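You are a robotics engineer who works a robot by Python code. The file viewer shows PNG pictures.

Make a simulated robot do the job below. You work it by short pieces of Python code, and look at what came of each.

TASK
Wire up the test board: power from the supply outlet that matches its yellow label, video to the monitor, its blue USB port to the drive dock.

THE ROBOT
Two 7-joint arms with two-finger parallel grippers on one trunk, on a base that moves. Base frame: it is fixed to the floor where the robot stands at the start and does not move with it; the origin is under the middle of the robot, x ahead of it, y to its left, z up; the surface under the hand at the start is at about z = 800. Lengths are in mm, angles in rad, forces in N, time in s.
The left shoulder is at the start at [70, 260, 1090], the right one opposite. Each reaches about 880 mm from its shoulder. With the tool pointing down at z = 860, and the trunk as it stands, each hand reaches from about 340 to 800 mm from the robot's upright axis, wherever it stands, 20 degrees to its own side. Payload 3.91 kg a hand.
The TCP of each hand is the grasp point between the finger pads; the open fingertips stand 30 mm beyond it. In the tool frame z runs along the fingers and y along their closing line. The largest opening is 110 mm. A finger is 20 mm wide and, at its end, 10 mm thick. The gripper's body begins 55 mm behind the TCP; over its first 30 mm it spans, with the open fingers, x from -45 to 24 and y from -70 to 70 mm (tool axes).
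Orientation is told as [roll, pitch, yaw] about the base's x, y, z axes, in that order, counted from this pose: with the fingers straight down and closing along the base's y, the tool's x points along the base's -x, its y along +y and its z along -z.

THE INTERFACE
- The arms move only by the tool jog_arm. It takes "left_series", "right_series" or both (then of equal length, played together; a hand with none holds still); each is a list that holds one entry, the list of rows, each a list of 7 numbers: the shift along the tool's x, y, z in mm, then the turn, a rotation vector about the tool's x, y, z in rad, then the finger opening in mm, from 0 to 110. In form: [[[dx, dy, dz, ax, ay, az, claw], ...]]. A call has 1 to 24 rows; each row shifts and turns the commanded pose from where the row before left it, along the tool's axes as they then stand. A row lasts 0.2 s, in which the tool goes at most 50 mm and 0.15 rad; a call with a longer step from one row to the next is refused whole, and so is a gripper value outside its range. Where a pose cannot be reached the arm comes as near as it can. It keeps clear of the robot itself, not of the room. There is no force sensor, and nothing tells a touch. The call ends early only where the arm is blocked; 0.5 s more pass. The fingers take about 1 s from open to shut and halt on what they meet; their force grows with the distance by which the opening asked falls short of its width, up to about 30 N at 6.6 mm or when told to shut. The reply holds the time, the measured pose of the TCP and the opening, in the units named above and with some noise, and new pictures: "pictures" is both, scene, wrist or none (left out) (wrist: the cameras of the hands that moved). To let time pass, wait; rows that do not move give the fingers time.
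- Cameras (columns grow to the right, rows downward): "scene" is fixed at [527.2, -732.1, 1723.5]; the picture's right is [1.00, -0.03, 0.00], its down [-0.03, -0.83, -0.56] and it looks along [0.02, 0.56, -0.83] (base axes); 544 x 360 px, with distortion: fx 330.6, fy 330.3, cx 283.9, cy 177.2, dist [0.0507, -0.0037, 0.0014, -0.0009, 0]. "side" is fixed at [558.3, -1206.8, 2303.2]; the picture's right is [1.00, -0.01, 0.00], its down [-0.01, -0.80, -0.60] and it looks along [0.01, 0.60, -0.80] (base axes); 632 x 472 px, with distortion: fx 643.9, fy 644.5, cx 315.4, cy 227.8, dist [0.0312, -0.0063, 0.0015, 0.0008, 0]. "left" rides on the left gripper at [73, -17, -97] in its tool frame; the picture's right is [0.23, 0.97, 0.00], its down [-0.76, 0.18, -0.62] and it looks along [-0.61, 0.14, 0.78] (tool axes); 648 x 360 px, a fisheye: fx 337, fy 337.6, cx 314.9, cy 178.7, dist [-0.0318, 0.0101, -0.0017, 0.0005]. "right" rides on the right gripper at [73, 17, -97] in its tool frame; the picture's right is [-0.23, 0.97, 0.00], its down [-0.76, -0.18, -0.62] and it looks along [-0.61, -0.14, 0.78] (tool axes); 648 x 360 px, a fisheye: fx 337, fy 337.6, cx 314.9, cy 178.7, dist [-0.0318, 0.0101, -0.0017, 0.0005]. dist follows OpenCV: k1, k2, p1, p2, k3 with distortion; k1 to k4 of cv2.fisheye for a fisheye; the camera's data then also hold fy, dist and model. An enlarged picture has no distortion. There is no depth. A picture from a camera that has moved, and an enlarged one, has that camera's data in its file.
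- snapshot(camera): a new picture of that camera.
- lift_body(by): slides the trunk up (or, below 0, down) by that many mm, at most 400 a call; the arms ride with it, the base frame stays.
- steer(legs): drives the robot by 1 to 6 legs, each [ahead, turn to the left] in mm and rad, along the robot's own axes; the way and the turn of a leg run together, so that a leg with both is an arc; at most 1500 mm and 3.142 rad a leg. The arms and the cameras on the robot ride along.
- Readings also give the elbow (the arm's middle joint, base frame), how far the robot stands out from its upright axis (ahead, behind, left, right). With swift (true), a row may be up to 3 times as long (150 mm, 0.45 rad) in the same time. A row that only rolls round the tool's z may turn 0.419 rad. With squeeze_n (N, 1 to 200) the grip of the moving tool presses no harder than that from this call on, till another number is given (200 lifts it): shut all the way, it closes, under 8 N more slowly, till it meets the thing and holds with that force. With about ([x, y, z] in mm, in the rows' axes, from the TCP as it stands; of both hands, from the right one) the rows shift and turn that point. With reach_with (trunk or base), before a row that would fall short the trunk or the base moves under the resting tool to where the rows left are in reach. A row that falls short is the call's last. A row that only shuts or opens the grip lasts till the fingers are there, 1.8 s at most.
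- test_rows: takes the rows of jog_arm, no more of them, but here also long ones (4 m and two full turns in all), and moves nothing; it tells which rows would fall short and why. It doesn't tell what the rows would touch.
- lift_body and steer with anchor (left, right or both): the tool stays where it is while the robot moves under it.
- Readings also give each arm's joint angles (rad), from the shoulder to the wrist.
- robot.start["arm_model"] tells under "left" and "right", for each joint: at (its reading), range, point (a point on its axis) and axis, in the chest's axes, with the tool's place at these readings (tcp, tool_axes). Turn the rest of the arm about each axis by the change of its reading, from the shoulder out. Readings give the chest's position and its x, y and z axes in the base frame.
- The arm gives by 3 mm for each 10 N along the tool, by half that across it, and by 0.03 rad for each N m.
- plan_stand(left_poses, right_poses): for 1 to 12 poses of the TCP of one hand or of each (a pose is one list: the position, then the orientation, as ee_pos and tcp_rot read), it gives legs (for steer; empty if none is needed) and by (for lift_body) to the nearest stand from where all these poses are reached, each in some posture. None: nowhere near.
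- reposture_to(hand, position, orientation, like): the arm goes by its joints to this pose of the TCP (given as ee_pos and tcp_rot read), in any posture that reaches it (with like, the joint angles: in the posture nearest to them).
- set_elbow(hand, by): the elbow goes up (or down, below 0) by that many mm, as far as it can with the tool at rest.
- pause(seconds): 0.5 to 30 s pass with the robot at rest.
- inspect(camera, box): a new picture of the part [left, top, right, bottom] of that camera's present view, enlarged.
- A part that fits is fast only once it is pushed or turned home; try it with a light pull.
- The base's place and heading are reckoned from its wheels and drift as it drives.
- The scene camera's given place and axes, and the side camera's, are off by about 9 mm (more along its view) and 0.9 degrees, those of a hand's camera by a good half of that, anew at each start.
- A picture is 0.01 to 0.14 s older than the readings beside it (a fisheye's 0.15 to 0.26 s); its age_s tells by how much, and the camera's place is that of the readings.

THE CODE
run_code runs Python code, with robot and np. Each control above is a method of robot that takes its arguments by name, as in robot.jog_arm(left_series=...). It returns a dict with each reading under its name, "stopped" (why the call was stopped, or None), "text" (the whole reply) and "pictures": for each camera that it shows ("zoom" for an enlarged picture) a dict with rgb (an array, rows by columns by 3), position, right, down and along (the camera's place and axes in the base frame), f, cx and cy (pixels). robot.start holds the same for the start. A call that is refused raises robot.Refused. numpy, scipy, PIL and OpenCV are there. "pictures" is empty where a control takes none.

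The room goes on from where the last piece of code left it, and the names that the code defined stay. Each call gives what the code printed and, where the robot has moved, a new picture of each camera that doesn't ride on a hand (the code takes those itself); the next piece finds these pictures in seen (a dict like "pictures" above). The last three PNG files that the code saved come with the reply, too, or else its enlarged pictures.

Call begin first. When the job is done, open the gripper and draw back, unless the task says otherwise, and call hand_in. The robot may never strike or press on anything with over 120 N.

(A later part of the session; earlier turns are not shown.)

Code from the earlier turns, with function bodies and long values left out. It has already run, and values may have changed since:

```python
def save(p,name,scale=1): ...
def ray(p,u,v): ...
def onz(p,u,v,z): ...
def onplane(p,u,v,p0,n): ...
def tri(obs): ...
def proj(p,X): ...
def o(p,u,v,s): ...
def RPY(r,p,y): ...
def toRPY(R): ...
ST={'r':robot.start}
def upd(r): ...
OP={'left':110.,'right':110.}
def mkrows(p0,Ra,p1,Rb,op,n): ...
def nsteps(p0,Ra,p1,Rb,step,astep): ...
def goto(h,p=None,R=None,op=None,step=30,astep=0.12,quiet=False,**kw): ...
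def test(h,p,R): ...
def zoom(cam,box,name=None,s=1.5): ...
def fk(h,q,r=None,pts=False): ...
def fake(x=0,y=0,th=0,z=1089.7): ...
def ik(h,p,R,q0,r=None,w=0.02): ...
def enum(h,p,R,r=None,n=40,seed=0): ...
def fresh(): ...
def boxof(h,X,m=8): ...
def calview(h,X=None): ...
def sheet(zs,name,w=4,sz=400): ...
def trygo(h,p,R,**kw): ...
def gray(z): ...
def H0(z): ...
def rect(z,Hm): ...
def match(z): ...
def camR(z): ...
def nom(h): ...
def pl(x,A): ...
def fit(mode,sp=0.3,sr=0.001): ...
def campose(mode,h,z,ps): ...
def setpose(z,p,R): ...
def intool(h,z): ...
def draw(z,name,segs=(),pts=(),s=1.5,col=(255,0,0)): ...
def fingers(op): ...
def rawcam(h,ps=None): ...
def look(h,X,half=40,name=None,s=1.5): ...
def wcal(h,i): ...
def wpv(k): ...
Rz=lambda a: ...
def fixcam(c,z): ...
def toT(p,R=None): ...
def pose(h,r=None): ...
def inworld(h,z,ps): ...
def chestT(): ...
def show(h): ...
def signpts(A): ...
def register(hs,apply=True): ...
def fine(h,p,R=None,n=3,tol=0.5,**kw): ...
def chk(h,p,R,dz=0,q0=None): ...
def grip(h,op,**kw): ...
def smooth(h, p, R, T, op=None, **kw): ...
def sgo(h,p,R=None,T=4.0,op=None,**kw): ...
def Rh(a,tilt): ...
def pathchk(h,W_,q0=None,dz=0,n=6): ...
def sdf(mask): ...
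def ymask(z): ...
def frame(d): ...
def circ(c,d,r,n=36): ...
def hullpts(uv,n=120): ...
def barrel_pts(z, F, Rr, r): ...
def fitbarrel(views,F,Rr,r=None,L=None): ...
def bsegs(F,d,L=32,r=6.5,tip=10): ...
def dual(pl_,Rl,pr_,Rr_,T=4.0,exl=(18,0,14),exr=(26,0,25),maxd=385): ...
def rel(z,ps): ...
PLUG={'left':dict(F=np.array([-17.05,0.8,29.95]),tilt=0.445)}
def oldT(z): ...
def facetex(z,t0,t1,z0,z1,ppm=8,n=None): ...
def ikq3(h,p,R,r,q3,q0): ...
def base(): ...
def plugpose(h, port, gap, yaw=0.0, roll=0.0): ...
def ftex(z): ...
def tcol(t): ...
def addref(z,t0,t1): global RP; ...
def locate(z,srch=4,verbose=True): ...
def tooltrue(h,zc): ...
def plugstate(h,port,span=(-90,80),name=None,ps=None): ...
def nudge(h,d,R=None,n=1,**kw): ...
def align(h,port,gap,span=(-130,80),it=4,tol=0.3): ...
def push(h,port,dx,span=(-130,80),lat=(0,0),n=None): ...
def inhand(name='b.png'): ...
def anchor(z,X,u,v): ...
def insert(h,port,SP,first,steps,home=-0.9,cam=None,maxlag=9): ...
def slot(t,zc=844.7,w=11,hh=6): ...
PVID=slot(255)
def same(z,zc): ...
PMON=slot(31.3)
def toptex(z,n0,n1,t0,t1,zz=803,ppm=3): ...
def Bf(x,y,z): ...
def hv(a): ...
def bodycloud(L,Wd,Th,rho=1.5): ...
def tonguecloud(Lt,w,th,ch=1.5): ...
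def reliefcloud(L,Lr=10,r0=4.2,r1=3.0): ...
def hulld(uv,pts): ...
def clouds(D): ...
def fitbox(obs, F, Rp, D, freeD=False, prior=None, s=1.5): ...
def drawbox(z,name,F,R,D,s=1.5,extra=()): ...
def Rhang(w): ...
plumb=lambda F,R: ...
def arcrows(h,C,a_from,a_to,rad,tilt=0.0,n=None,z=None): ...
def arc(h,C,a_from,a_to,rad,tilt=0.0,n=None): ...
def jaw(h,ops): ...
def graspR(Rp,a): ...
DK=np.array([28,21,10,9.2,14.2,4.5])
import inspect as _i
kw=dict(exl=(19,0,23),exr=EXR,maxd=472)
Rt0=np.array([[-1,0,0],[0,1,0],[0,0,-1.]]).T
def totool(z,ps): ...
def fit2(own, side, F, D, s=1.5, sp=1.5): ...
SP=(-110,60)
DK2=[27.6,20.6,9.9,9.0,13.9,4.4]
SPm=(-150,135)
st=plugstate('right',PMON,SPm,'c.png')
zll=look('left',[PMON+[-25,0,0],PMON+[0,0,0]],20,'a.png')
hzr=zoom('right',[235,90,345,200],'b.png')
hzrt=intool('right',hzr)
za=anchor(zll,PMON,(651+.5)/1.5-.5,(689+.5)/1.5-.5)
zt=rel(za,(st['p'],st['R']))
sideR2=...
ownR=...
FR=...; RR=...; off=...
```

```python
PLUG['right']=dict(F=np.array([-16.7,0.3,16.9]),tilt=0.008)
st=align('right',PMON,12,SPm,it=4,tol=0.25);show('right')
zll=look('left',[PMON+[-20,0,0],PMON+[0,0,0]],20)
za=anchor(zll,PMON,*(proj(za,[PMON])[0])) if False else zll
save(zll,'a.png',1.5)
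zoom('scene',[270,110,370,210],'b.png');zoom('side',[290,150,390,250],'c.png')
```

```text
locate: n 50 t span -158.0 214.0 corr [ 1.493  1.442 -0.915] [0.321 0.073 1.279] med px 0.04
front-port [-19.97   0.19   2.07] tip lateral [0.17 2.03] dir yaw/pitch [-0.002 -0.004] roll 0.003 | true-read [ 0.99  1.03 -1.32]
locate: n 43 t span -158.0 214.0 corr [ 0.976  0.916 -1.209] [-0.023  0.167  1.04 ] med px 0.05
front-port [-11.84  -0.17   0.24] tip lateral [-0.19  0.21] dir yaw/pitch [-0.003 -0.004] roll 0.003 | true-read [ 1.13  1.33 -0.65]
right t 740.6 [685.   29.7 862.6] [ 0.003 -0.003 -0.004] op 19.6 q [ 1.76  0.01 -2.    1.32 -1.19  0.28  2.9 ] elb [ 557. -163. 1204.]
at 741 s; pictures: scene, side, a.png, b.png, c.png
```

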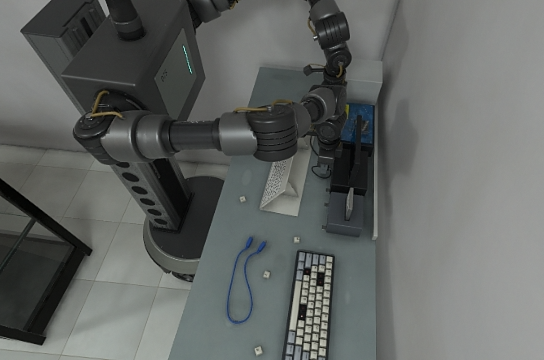

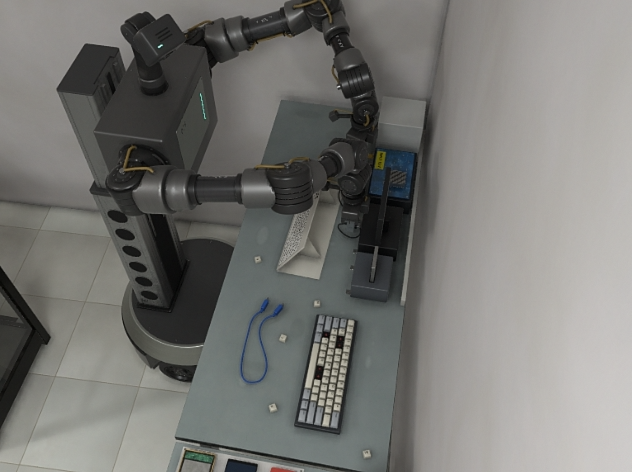

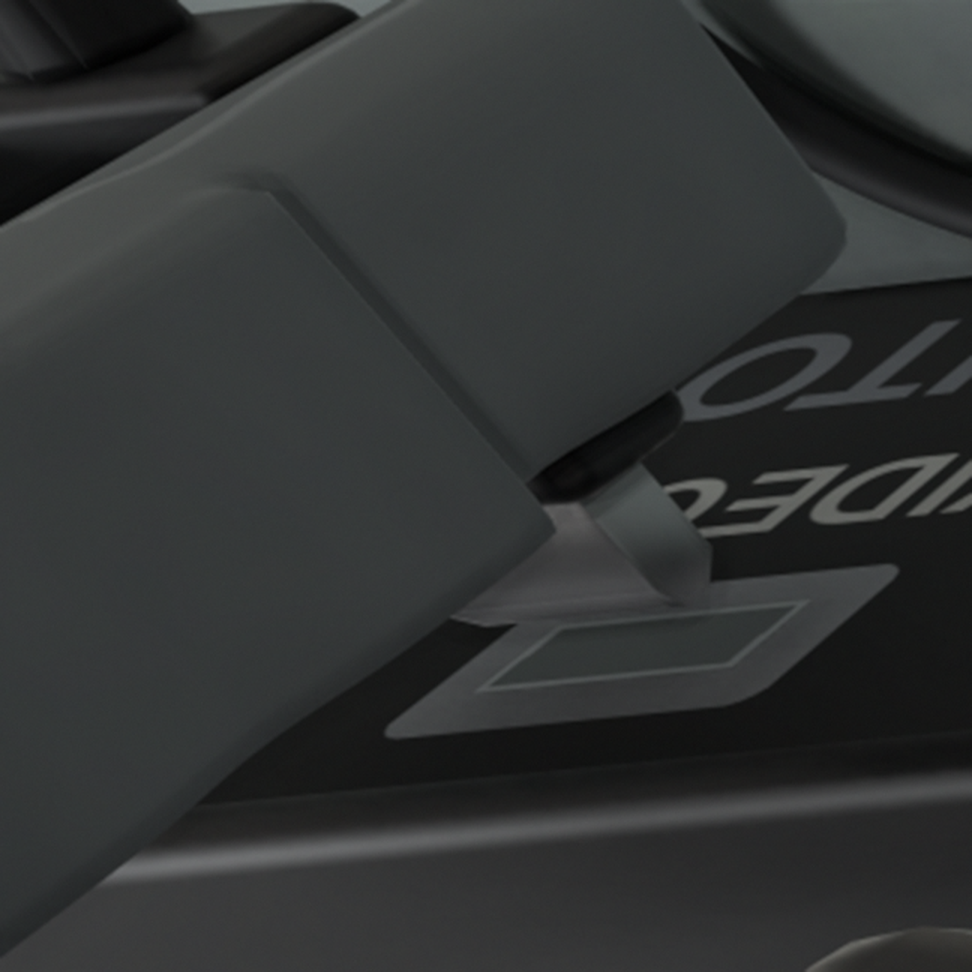

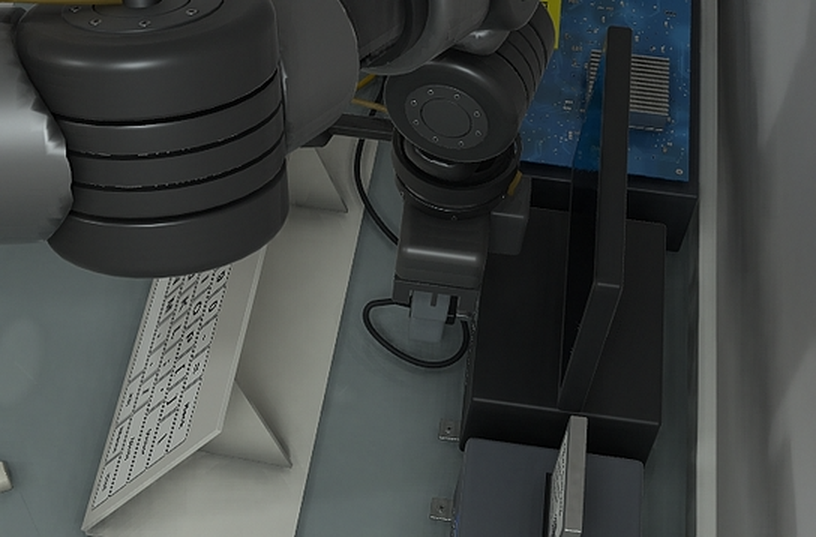

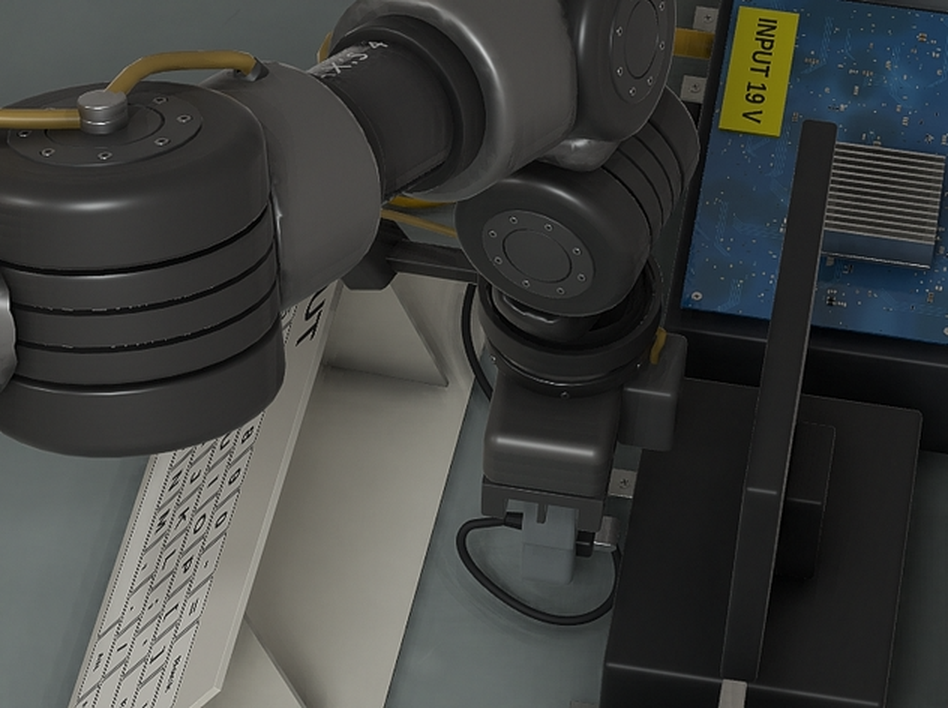

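```python
za=anchor(zll,PMON,(644+.5)/1.5-.5,(646+.5)/1.5-.5)
Fw=st['p']+st['R']@PLUG['right']['F'];Rw=st['R']@Rt0
ex=[np.array([Fw+Rw@[0,a*7.05,b*2.25],Fw+Rw@[11.84,a*7.05,b*2.25]]) for a in(-1,1) for b in (-1,1)]
sl=PMON+np.array([[0,a*7.6,b*2.8] for a,b in((-1,-1),(1,-1),(1,1),(-1,1),(-1,-1))])
drawbox(za,'a.png',Fw,Rw,DK,extra=ex+[sl])
```

```text
cam shift [-0.25   0.223 -0.433]
at 741 s; pictures: a.png
```

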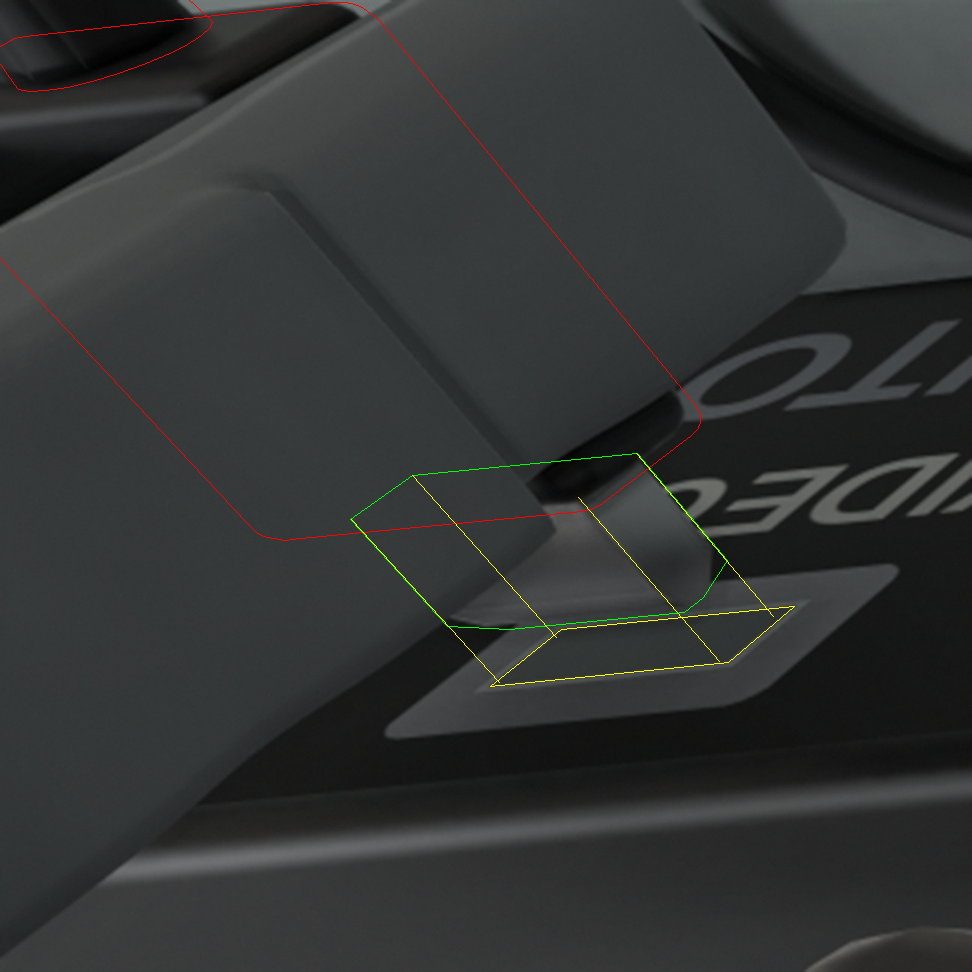

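```python
st=push('right',PMON,2,SPm,lat=(0.2,-0.3))
st,lag=insert('right',PMON,SPm,3.5,[3,3,2.5,2,2,2],cam='left')
```

```text
locate: n 42 t span -158.0 214.0 corr [ 0.686  0.762 -1.437] [-0.422  0.118  0.654] med px 0.05
front-port [-9.71  0.36 -0.11] tip lateral [ 0.34 -0.15] dir yaw/pitch [-0.002 -0.005] roll 0.003 | true-read [ 0.91  0.98 -1.18]
locate: n 41 t span -158.0 214.0 corr [ 0.684  0.765 -1.434] [-0.43   0.111  0.646] med px 0.05
front-port [-9.71  0.36 -0.1 ] tip lateral [ 0.34 -0.15] dir yaw/pitch [-0.002 -0.005] roll 0.003 | true-read [ 0.91  0.98 -1.18]
locate: n 39 t span -158.0 214.0 corr [ 1.212  1.201 -1.656] [-0.178  0.212  1.141] med px 0.04
front-port [-6.98  0.8  -0.04] tip lateral [ 0.77 -0.1 ] dir yaw/pitch [-0.003 -0.006] roll 0.003 | true-read [ 1.28  1.05 -2.6 ]
   pushed 3.5 lag 0.8
locate: n 38 t span -158.0 214.0 corr [ 1.487  1.465 -0.863] [0.283 0.297 0.353] med px 0.05
front-port [-5.8   0.48  0.  ] tip lateral [ 0.46 -0.08] dir yaw/pitch [-0.001 -0.009] roll 0.003 | true-read [ 1.67  1.36 -1.41]
   pushed 6.5 lag 2.6
locate: n 35 t span -158.0 214.0 corr [ 1.104  1.445 -1.74 ] [-0.018  0.255 -1.09 ] med px 0.05
front-port [-4.04  0.39  0.03] tip lateral [ 0.36 -0.09] dir yaw/pitch [-0.003 -0.013] roll 0.0 | true-read [ 0.83  1.44 -1.71]
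   pushed 9.5 lag 3.8
locate: n 33 t span -158.0 214.0 corr [ 1.493  1.189 -2.168] [0.565 0.311 0.712] med px 0.06
front-port [-3.3   0.46  0.01] tip lateral [ 0.43 -0.13] dir yaw/pitch [-0.003 -0.015] roll -0.001 | true-read [ 1.85  1.86 -2.8 ]
   pushed 12.0 lag 5.6
locate: n 33 t span -158.0 214.0 corr [ 0.846  0.9   -1.676] [ 0.095  0.533 -1.34 ] med px 0.05
front-port [ 0.21  0.4  -0.03] tip lateral [ 0.38 -0.13] dir yaw/pitch [-0.002 -0.011] roll 0.001 | true-read [ 0.66  0.95 -2.2 ]
   pushed 14.0 lag 4.1
at 747 s; pictures: scene, side, a.png
```

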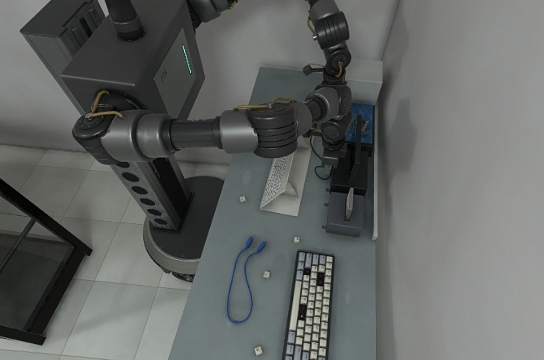

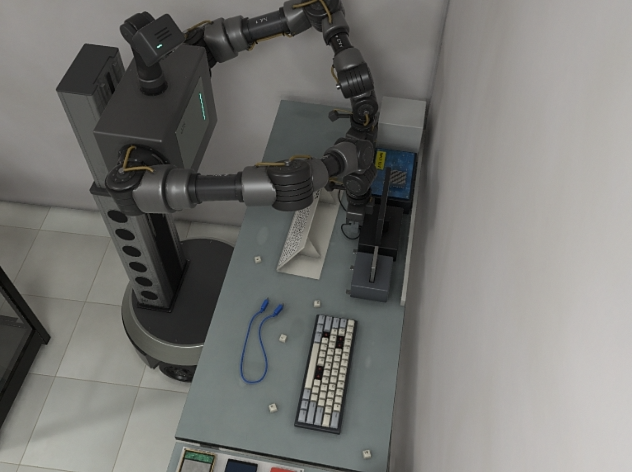

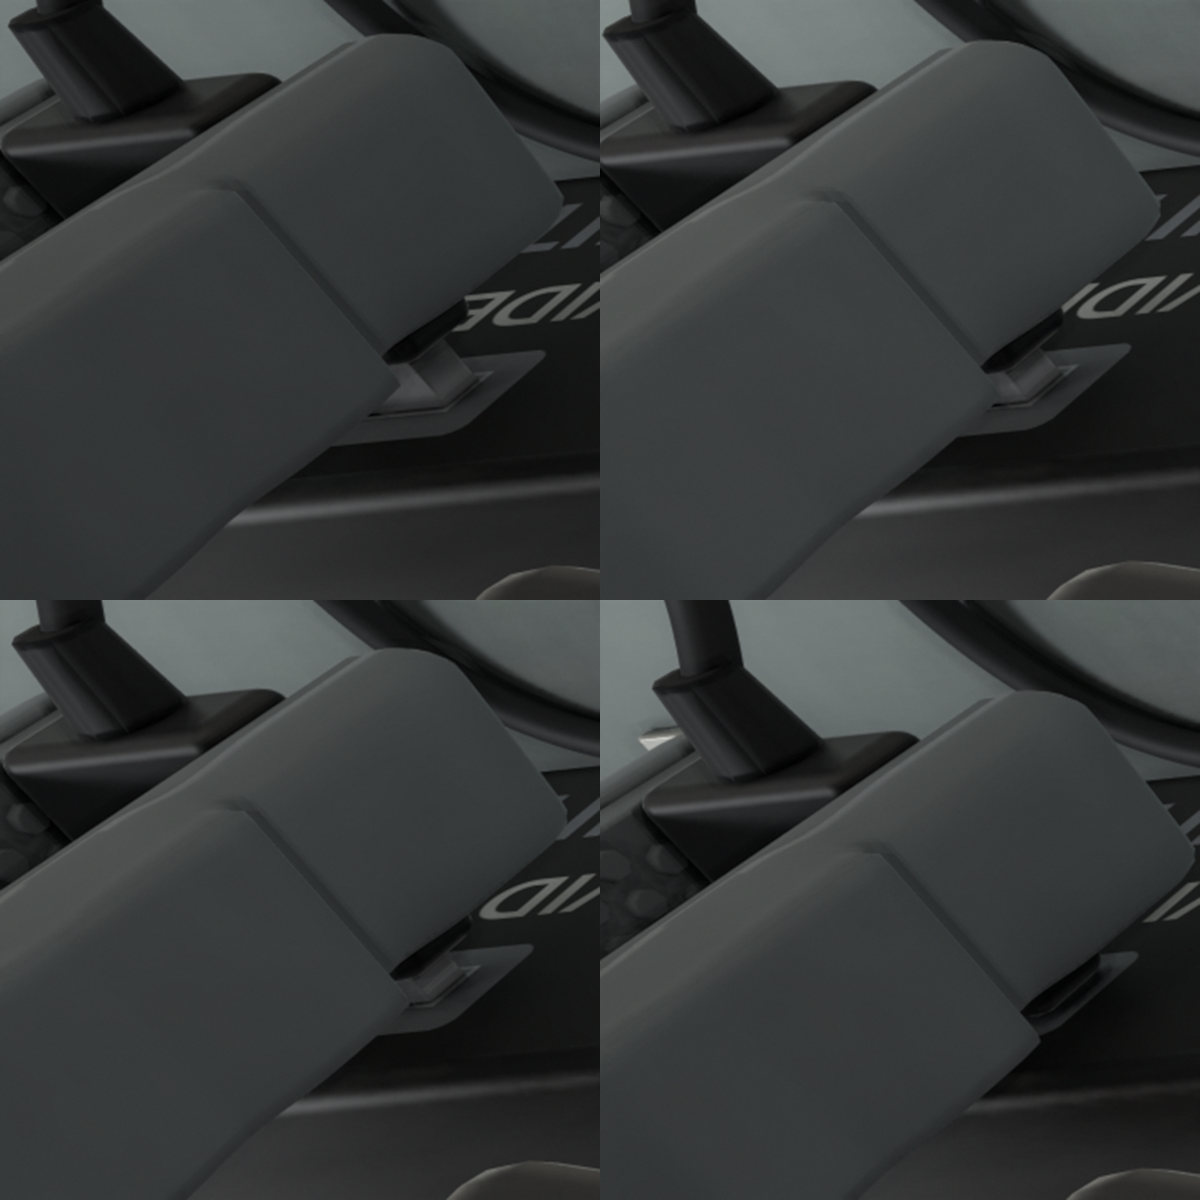

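```python
es=[]
for dx in (1.5,1.2):
    st=push('right',PMON,dx,SPm);es.append(st['e'][0])
lag=16.7-(es[-1]+9.71);print(es,'lag',lag)
if abs(es[-1]-es[0])<0.4:
    st=push('right',PMON,-(lag+2.5),SPm);e1=st['e'][0]
    hz2=zoom('right',[235,90,345,200])
    if e1>-0.4:
        st=push('right',PMON,2.0,SPm)
        jaw('right',[22,25,28,31]);robot.pause(seconds=0.5);fresh()
        nudge('right',[-2,0,30],n=4);nudge('right',[-10,0,30],n=3);fresh();show('right')
        z1=look('right',[PMON+[-35,0,0],PMON],40);z2=look('left',[PMON+[-35,0,0],PMON],22)
        sheet([hzr,hz2,z1,z2],'a.png',2,600)
```

```text
locate: n 31 t span -158.0 214.0 corr [ 0.829  0.837 -1.679] [ 0.071  0.533 -0.381] med px 0.06
front-port [ 0.5   0.4  -0.01] tip lateral [ 0.38 -0.13] dir yaw/pitch [-0.003 -0.013] roll 0.0 | true-read [ 0.66  1.01 -2.15]
locate: n 32 t span -158.0 214.0 corr [ 1.051  0.606 -2.052] [-0.004  0.484  0.397] med px 0.06
front-port [ 0.57  0.37 -0.03] tip lateral [ 0.35 -0.16] dir yaw/pitch [-0.002 -0.015] roll -0.001 | true-read [ 0.66  0.97 -2.15]
[np.float64(0.4974916168648633), np.float64(0.5694411384970408)] lag 6.420558861502958
locate: n 32 t span -158.0 214.0 corr [ 0.741  1.462 -1.69 ] [-0.365  0.368 -1.313] med px 0.06
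front-port [ 0.56  0.41 -0.07] tip lateral [ 0.38 -0.08] dir yaw/pitch [-0.004 -0.001] roll 0.003 | true-read [ 0.73  0.94 -2.11]
locate: n 32 t span -158.0 214.0 corr [ 0.94   1.106 -1.3  ] [-1.267  0.438  0.248] med px 0.05
front-port [ 0.52  0.36 -0.06] tip lateral [ 0.34 -0.09] dir yaw/pitch [-0.003 -0.003] roll 0.003 | true-read [ 0.62  0.94 -2.17]
right t 757.1 [685.1  32.4 922.8] [ 0.005 -0.003 -0.002] op 30.8 q [ 1.84  0.02 -1.94  1.34 -1.28  0.35  2.89] elb [ 553. -165. 1237.]
at 757 s; pictures: scene, side, a.png
```

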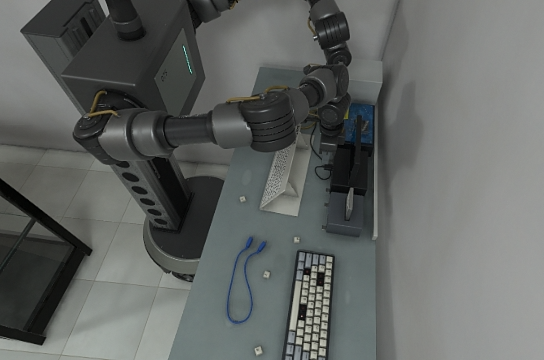

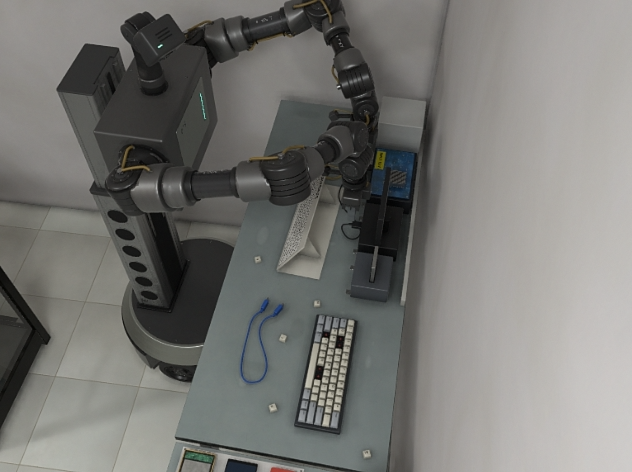

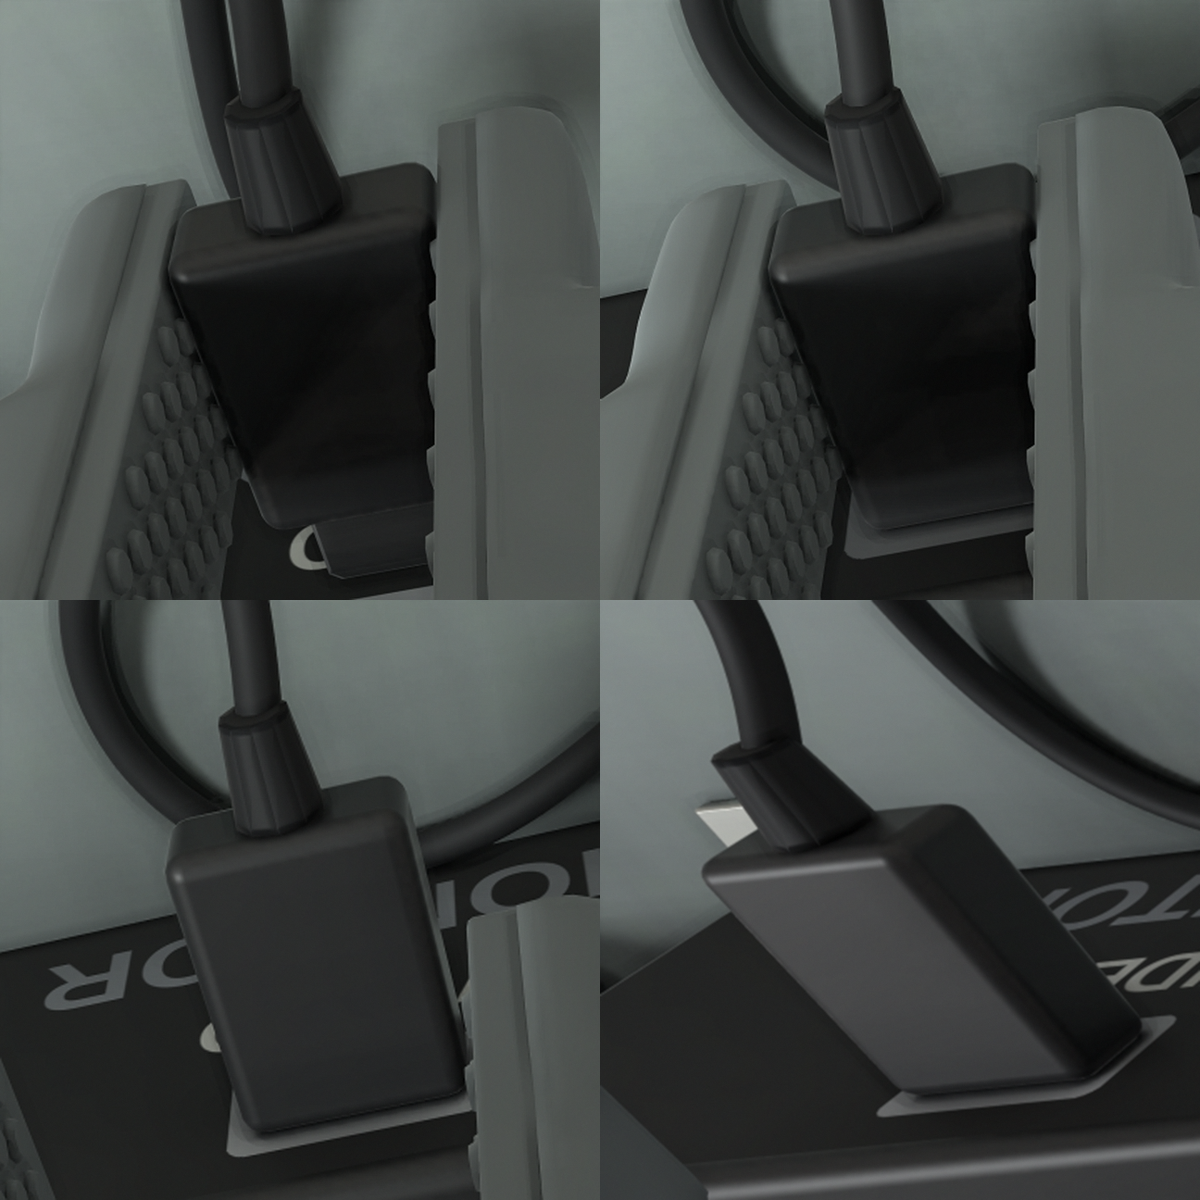

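```python
kwf=dict(maxd=2000)
ok=dual([660,235,1060],RPY(0,0,-.6),[660,0,1060],RPY(0,0,.35),T=2.4,**kwf)
if ok: ok=dual([590,220,1075],RPY(0,0,-1.5),[590,-60,1075],RPY(0,0,1.2),T=3.0,**kwf)
if ok:
    r=upd(robot.steer(legs=[[0,-0.59]]));robot.pause(seconds=1);fresh()
    b=base();HA=b[3];BB=b[:2].copy();print(b);show('left');show('right')
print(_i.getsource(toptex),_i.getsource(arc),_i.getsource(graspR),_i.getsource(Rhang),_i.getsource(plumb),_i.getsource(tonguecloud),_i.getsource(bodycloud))
```

```text
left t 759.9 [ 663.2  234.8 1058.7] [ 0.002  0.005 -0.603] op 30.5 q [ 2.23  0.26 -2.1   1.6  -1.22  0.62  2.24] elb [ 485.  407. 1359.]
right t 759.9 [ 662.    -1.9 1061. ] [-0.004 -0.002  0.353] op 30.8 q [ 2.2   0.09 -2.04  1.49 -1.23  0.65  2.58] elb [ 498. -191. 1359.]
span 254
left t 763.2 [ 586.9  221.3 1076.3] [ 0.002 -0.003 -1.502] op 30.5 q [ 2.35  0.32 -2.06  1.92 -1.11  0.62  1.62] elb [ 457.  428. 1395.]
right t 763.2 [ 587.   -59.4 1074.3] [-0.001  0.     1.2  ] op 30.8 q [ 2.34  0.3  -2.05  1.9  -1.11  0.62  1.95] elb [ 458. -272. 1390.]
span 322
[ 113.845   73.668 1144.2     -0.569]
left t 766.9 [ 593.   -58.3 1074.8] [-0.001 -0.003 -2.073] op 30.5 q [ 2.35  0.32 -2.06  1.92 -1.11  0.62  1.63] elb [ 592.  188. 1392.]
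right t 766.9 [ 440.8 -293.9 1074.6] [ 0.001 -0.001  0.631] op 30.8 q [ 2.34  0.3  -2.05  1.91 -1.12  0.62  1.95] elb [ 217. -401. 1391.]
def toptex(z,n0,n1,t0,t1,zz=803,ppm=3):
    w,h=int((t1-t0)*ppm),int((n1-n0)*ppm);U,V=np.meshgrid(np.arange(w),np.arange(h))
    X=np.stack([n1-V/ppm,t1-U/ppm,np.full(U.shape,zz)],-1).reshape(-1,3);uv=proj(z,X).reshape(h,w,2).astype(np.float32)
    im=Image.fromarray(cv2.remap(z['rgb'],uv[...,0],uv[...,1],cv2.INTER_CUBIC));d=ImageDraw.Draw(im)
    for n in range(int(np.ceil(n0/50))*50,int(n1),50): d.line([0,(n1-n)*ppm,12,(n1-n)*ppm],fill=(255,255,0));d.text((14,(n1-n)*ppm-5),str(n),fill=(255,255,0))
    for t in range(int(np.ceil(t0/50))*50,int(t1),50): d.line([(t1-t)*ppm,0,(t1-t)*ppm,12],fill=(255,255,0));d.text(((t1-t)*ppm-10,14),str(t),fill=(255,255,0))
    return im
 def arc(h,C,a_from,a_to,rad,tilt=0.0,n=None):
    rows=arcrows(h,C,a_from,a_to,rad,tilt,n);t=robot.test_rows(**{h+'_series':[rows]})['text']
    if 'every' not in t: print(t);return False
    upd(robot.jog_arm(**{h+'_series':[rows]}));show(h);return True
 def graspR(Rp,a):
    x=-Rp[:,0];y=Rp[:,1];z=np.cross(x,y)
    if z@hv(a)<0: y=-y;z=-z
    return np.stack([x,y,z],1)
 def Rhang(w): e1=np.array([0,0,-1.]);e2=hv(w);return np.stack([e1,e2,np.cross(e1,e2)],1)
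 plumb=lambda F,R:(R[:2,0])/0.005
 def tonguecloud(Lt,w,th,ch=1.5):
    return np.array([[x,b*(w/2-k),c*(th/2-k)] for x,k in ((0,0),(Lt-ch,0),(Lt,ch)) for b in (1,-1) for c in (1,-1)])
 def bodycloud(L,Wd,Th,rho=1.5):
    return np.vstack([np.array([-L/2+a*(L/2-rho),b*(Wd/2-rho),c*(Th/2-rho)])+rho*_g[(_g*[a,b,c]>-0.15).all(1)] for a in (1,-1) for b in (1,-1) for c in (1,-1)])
at 767 s; pictures: scene, side
```

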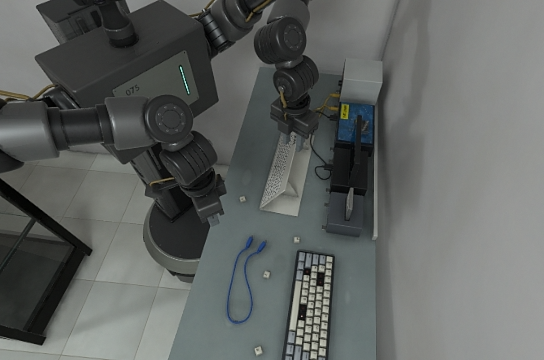

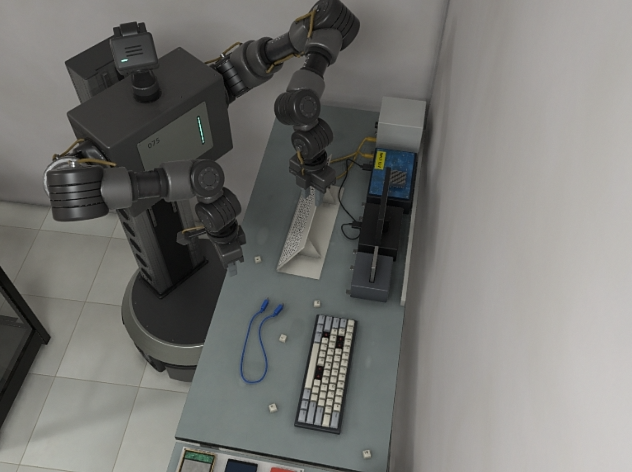

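```python
OP['left']=60;OP['right']=70
ok=dual(Bf(494,236,1080),RPY(0,0,-2.2+HA),[510,-290,960],RPY(0,0,1.15),T=2.6,**kwf)
robot.pause(seconds=0.6);fresh()
zb1=look('right',[[480,-235,810],[555,-235,810],[480,-300,810],[555,-300,810]],40,'a.png')
zw=look('right',[[430,-200,803],[620,-200,803],[430,-480,803],[620,-480,803]],40)
toptex(zw,420,660,-500,-180).save('b.png')
save(robot.snapshot(camera='right')['pictures']['right'],'c.png',1.5)
```

```text
left t 769.6 [ 655.4    4.9 1082.6] [ 0.004 -0.001 -2.768] op 59.8 q [ 2.41  0.46 -2.21  1.89 -1.15  0.63  0.69] elb [ 600.  247. 1393.]
right t 769.6 [ 509.  -289.8  958.9] [0.002 0.    1.147] op 69.6 q [ 2.11  0.13 -2.18  1.7  -0.97  0.47  1.4 ] elb [ 303. -382. 1322.]
span 393
at 771 s; pictures: scene, side, a.png, b.png, c.png
```

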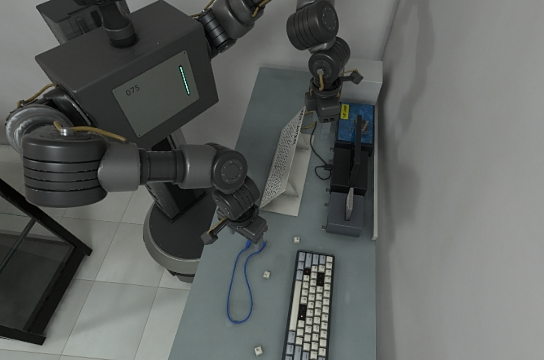

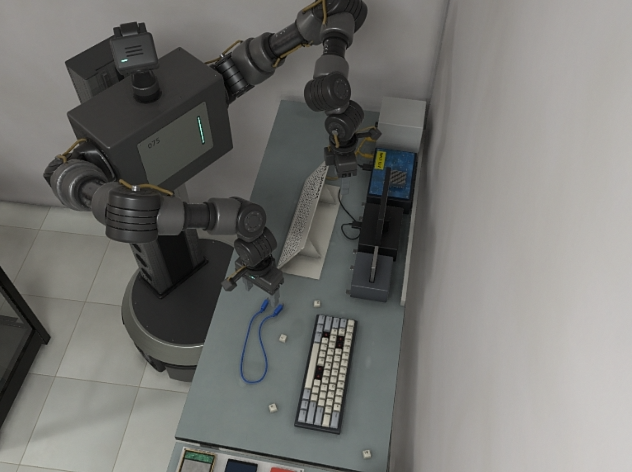

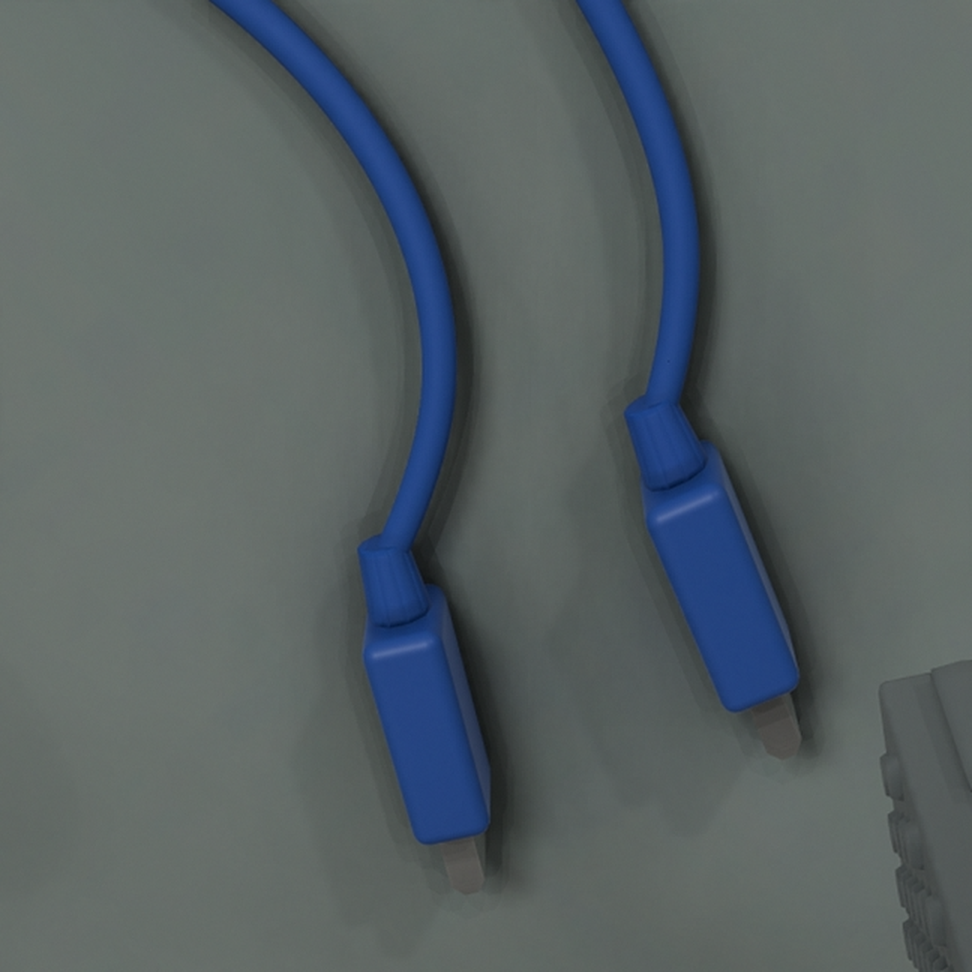

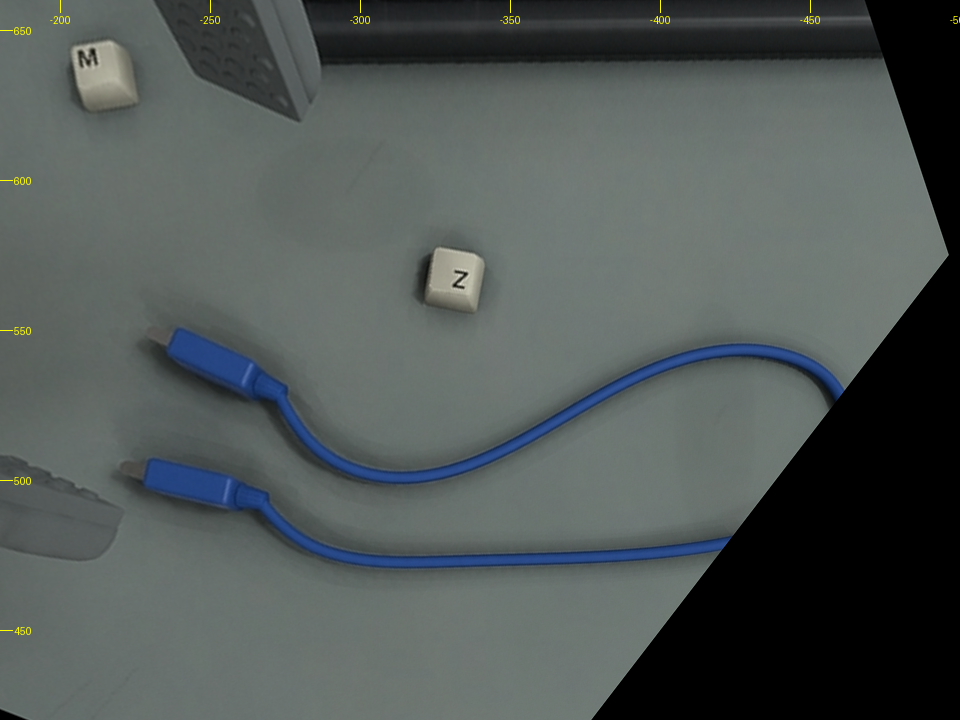

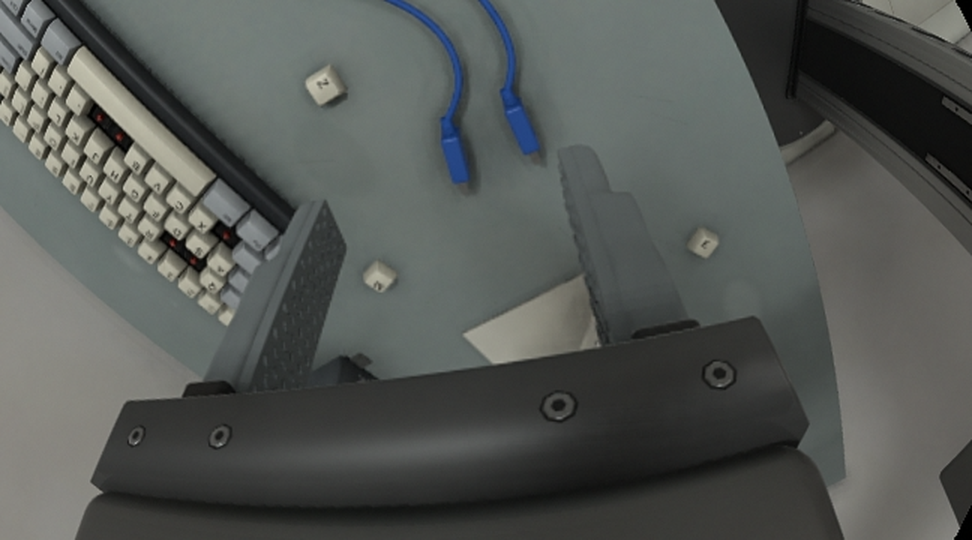

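```python
def onzz(z,u,v,zz):
    o_,d_=ray(z,(u+.5)/1.5-.5,(v+.5)/1.5-.5);return o_+d_*(zz-o_[2])/d_[2]
c=np.array([onzz(zb1,u,v,818) for u,v in((365,655),(442,643),(490,832),(416,843))]);print(c)
ctr=c.mean(0);dv=(c[2]+c[3]-c[0]-c[1])/2;yw=np.arctan2(dv[1],dv[0]);print(ctr,yw,np.linalg.norm(dv))
Rb=RPY(0,0,yw)
fine('right',[ctr[0],ctr[1],880],Rb,step=20,n=2,tol=1,op=30)
robot.pause(seconds=0.5);fresh()
zb2=look('right',[ctr+[0,0,-10]],45,'a.png')
```

```text
[[ 534.489 -268.997  818.   ]
 [ 526.27  -264.606  818.   ]
 [ 537.211 -241.148  818.   ]
 [ 545.591 -245.596  818.   ]]
[ 535.891 -255.087  818.   ] 1.131082677001901 25.891816644482443
right t 773.4 [ 536.6 -256.5  880.2] [-0.004  0.002  1.128] op 29.8 q [ 1.94  0.   -2.21  1.59 -0.93  0.36  1.45] elb [ 348. -356. 1263.]
at 774 s; pictures: scene, side, a.png
```

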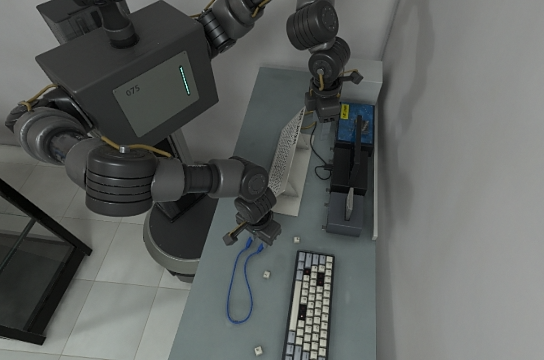

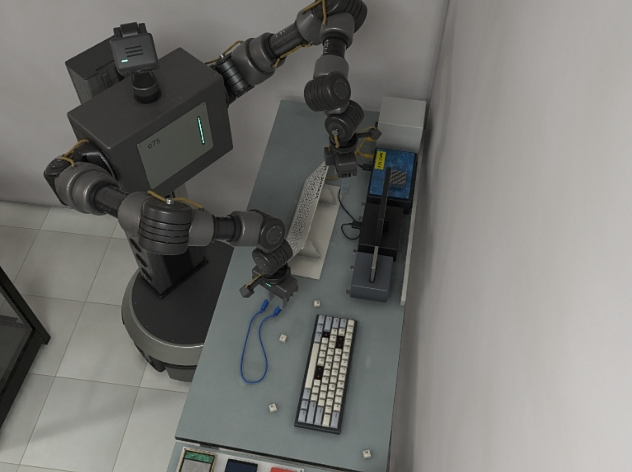

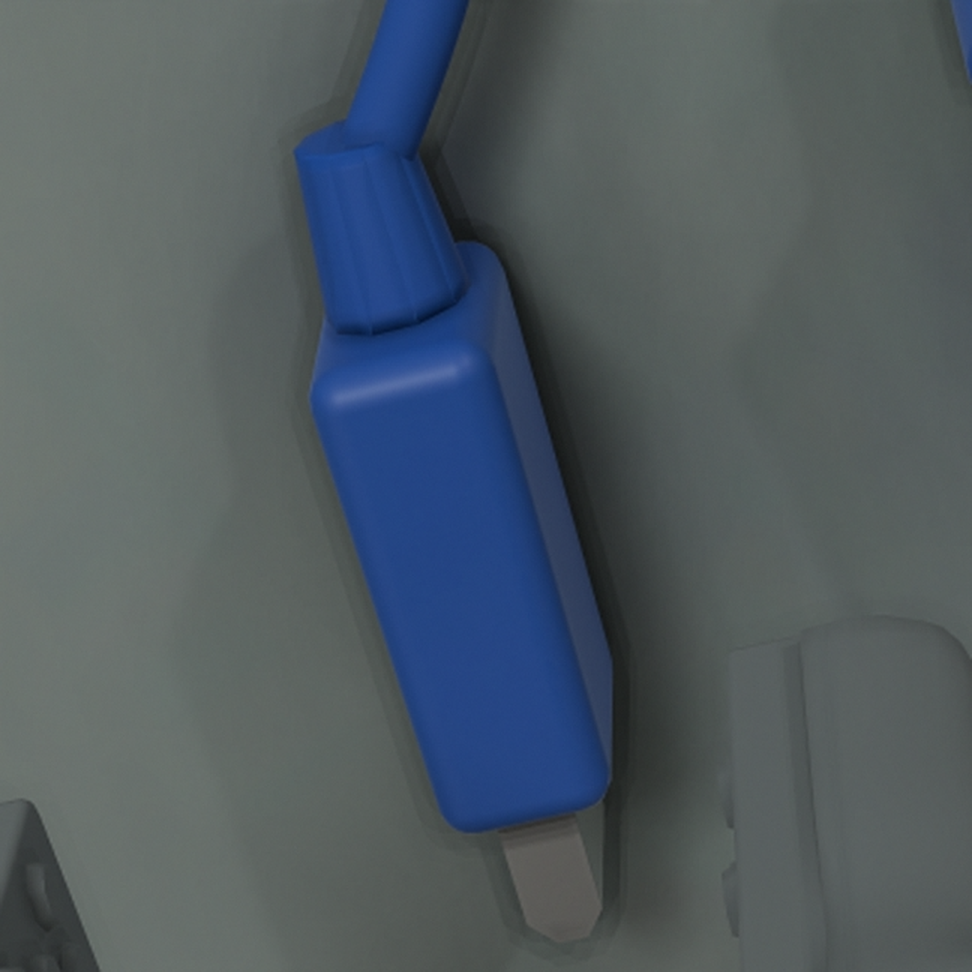

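```python
Rp0=np.stack([hv(yw),[0,0,1.],np.cross(hv(yw),[0,0,1.])],1)
obs=[(zb2,'b',[(325,325),(312,395),(320,435),(380,625),(440,812),(462,832),(590,807),(608,780),(612,720),(611,660),(560,475),(503,270),(475,241)]),
     (zb2,'t',[(502,840),(527,922),(558,942),(588,937),(601,915),(580,830)]),
     (zb1,'b',[(366,615),(364,655),(390,745),(414,830),(425,843),(480,834),(490,820),(490,775),(467,680),(442,595),(432,584)]),
     (zb1,'t',[(442,850),(454,885),(466,894),(479,891),(484,878)])]
Fb,Rpb,DB=fitbox(obs,np.r_[ctr[:2]+hv(yw)[:2]*14,809],Rp0,[27.6,18.5,9.6,9,12,4.3],freeD=True,prior=lambda F,R:np.r_[R[2,0]/0.01,R[2,2]/0.01])
drawbox(zb2,'a.png',Fb,Rpb,DB)
Gb=Fb-Rpb[:,0]*13;yw=np.arctan2(Rpb[1,0],Rpb[0,0]);Rb=RPY(0,0,yw);print(Gb,yw)
fine('right',[Gb[0],Gb[1],836],Rb,step=10,n=2,tol=1,op=24)
robot.pause(seconds=0.5);fresh()
zb3=look('right',[Gb],55);drawbox(zb3,'b.png',Fb,Rpb,DB)
```

```text
F [ 542.67 -244.12  810.3 ] dir [ 0.432  0.902 -0.005] wide [-0.001  0.006  1.   ] D [26.83 18.08 10.25 10.1  12.6   4.42] rms mm 0.932
[ 537.061 -255.843  810.367] 1.1244026714770736
right t 776.5 [ 536.5 -255.3  836.3] [0.005 0.006 1.121] op 23.9 q [ 1.84 -0.01 -2.22  1.54 -0.93  0.29  1.43] elb [ 357. -358. 1224.]
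at 777 s; pictures: scene, side, a.png, b.png
```

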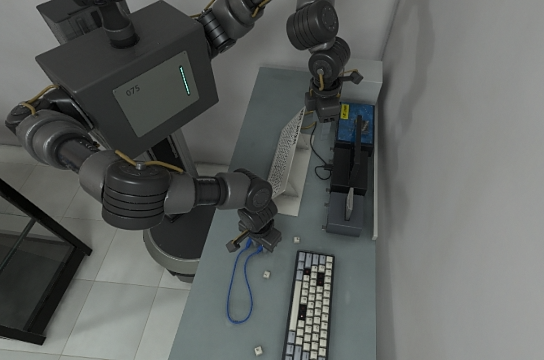

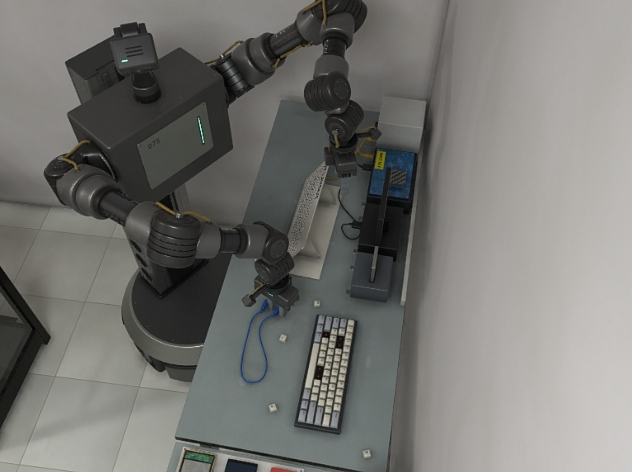

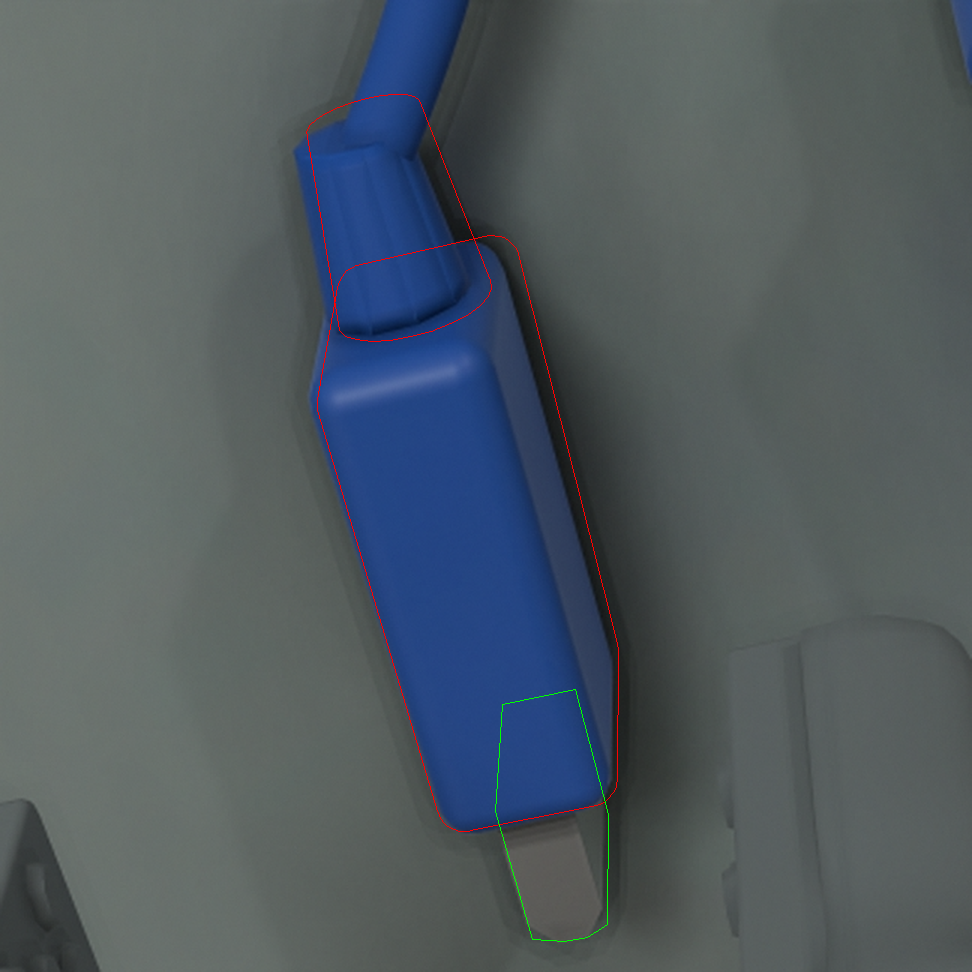

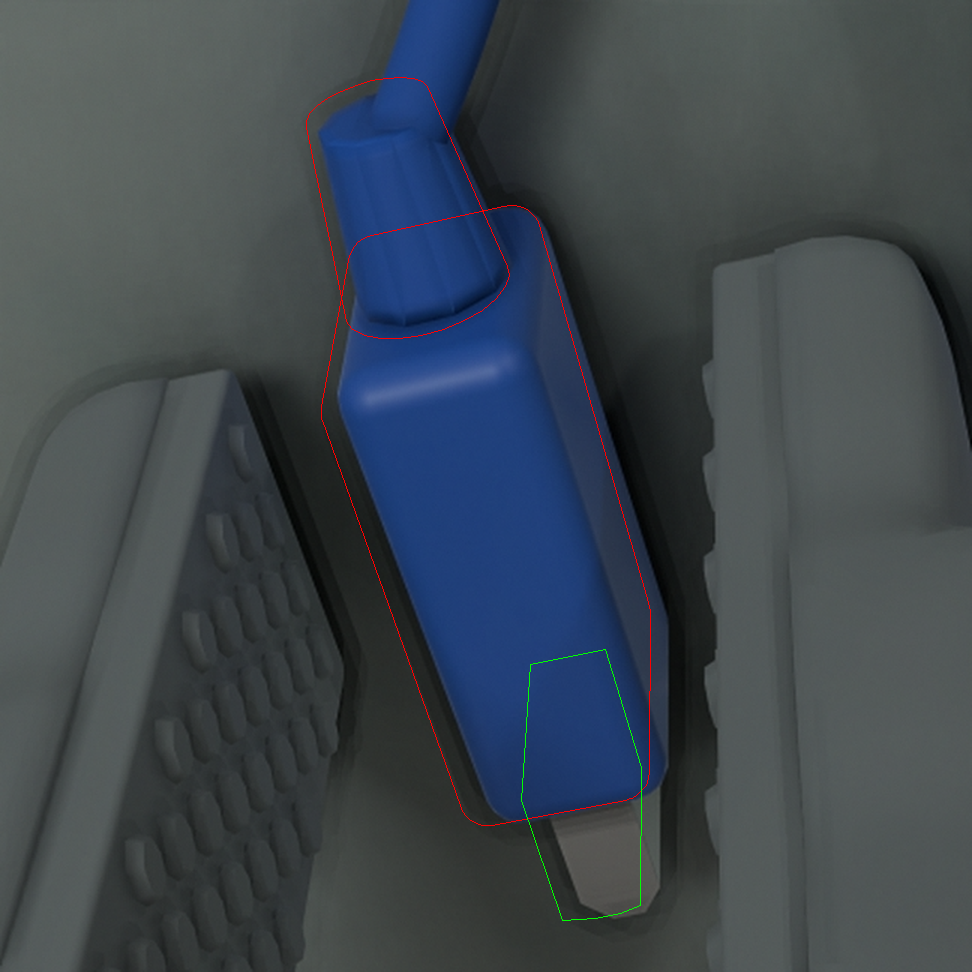

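```python
jaw('right',[20,16,13,11,9,7]);grip('right',0);fresh();show('right')
if 7<ST['r']['right_opening']<12:
    sgo('right',[533,-262,900],Rb,1.6)
    z=zoom('right',[235,70,365,200],'a.png')
    sgo('right',[515,-300,1080],RPY(0,0,1.0),3.6)
    fresh();show('right');zoom('side',[200,240,340,400],'b.png')
```

```text
right t 779.6 [ 537.2 -256.   834.5] [0.007 0.003 1.123] op 8.7 q [ 1.84 -0.01 -2.22  1.53 -0.93  0.3   1.43] elb [ 360. -359. 1223.]
right t 780.1 [ 537.2 -255.9  834.4] [0.004 0.003 1.122] op 8.7 q [ 1.84 -0.01 -2.22  1.53 -0.93  0.3   1.43] elb [ 360. -359. 1223.]
right t 782.0 [ 533.  -260.8  901.7] [-0.001 -0.001  1.122] op 8.7 q [ 1.96  0.04 -2.15  1.6  -1.    0.37  1.43] elb [ 339. -369. 1271.]
right t 785.9 [ 513.1 -300.9 1079.3] [0.002 0.001 1.007] op 8.7 q [ 2.27  0.14 -2.08  1.55 -1.2   0.7   1.36] elb [ 271. -364. 1372.]
right t 786.4 [ 513.2 -300.9 1079.2] [0.002 0.001 1.007] op 8.7 q [ 2.27  0.14 -2.08  1.55 -1.2   0.7   1.36] elb [ 271. -364. 1372.]
at 786 s; pictures: scene, side, a.png, b.png
```

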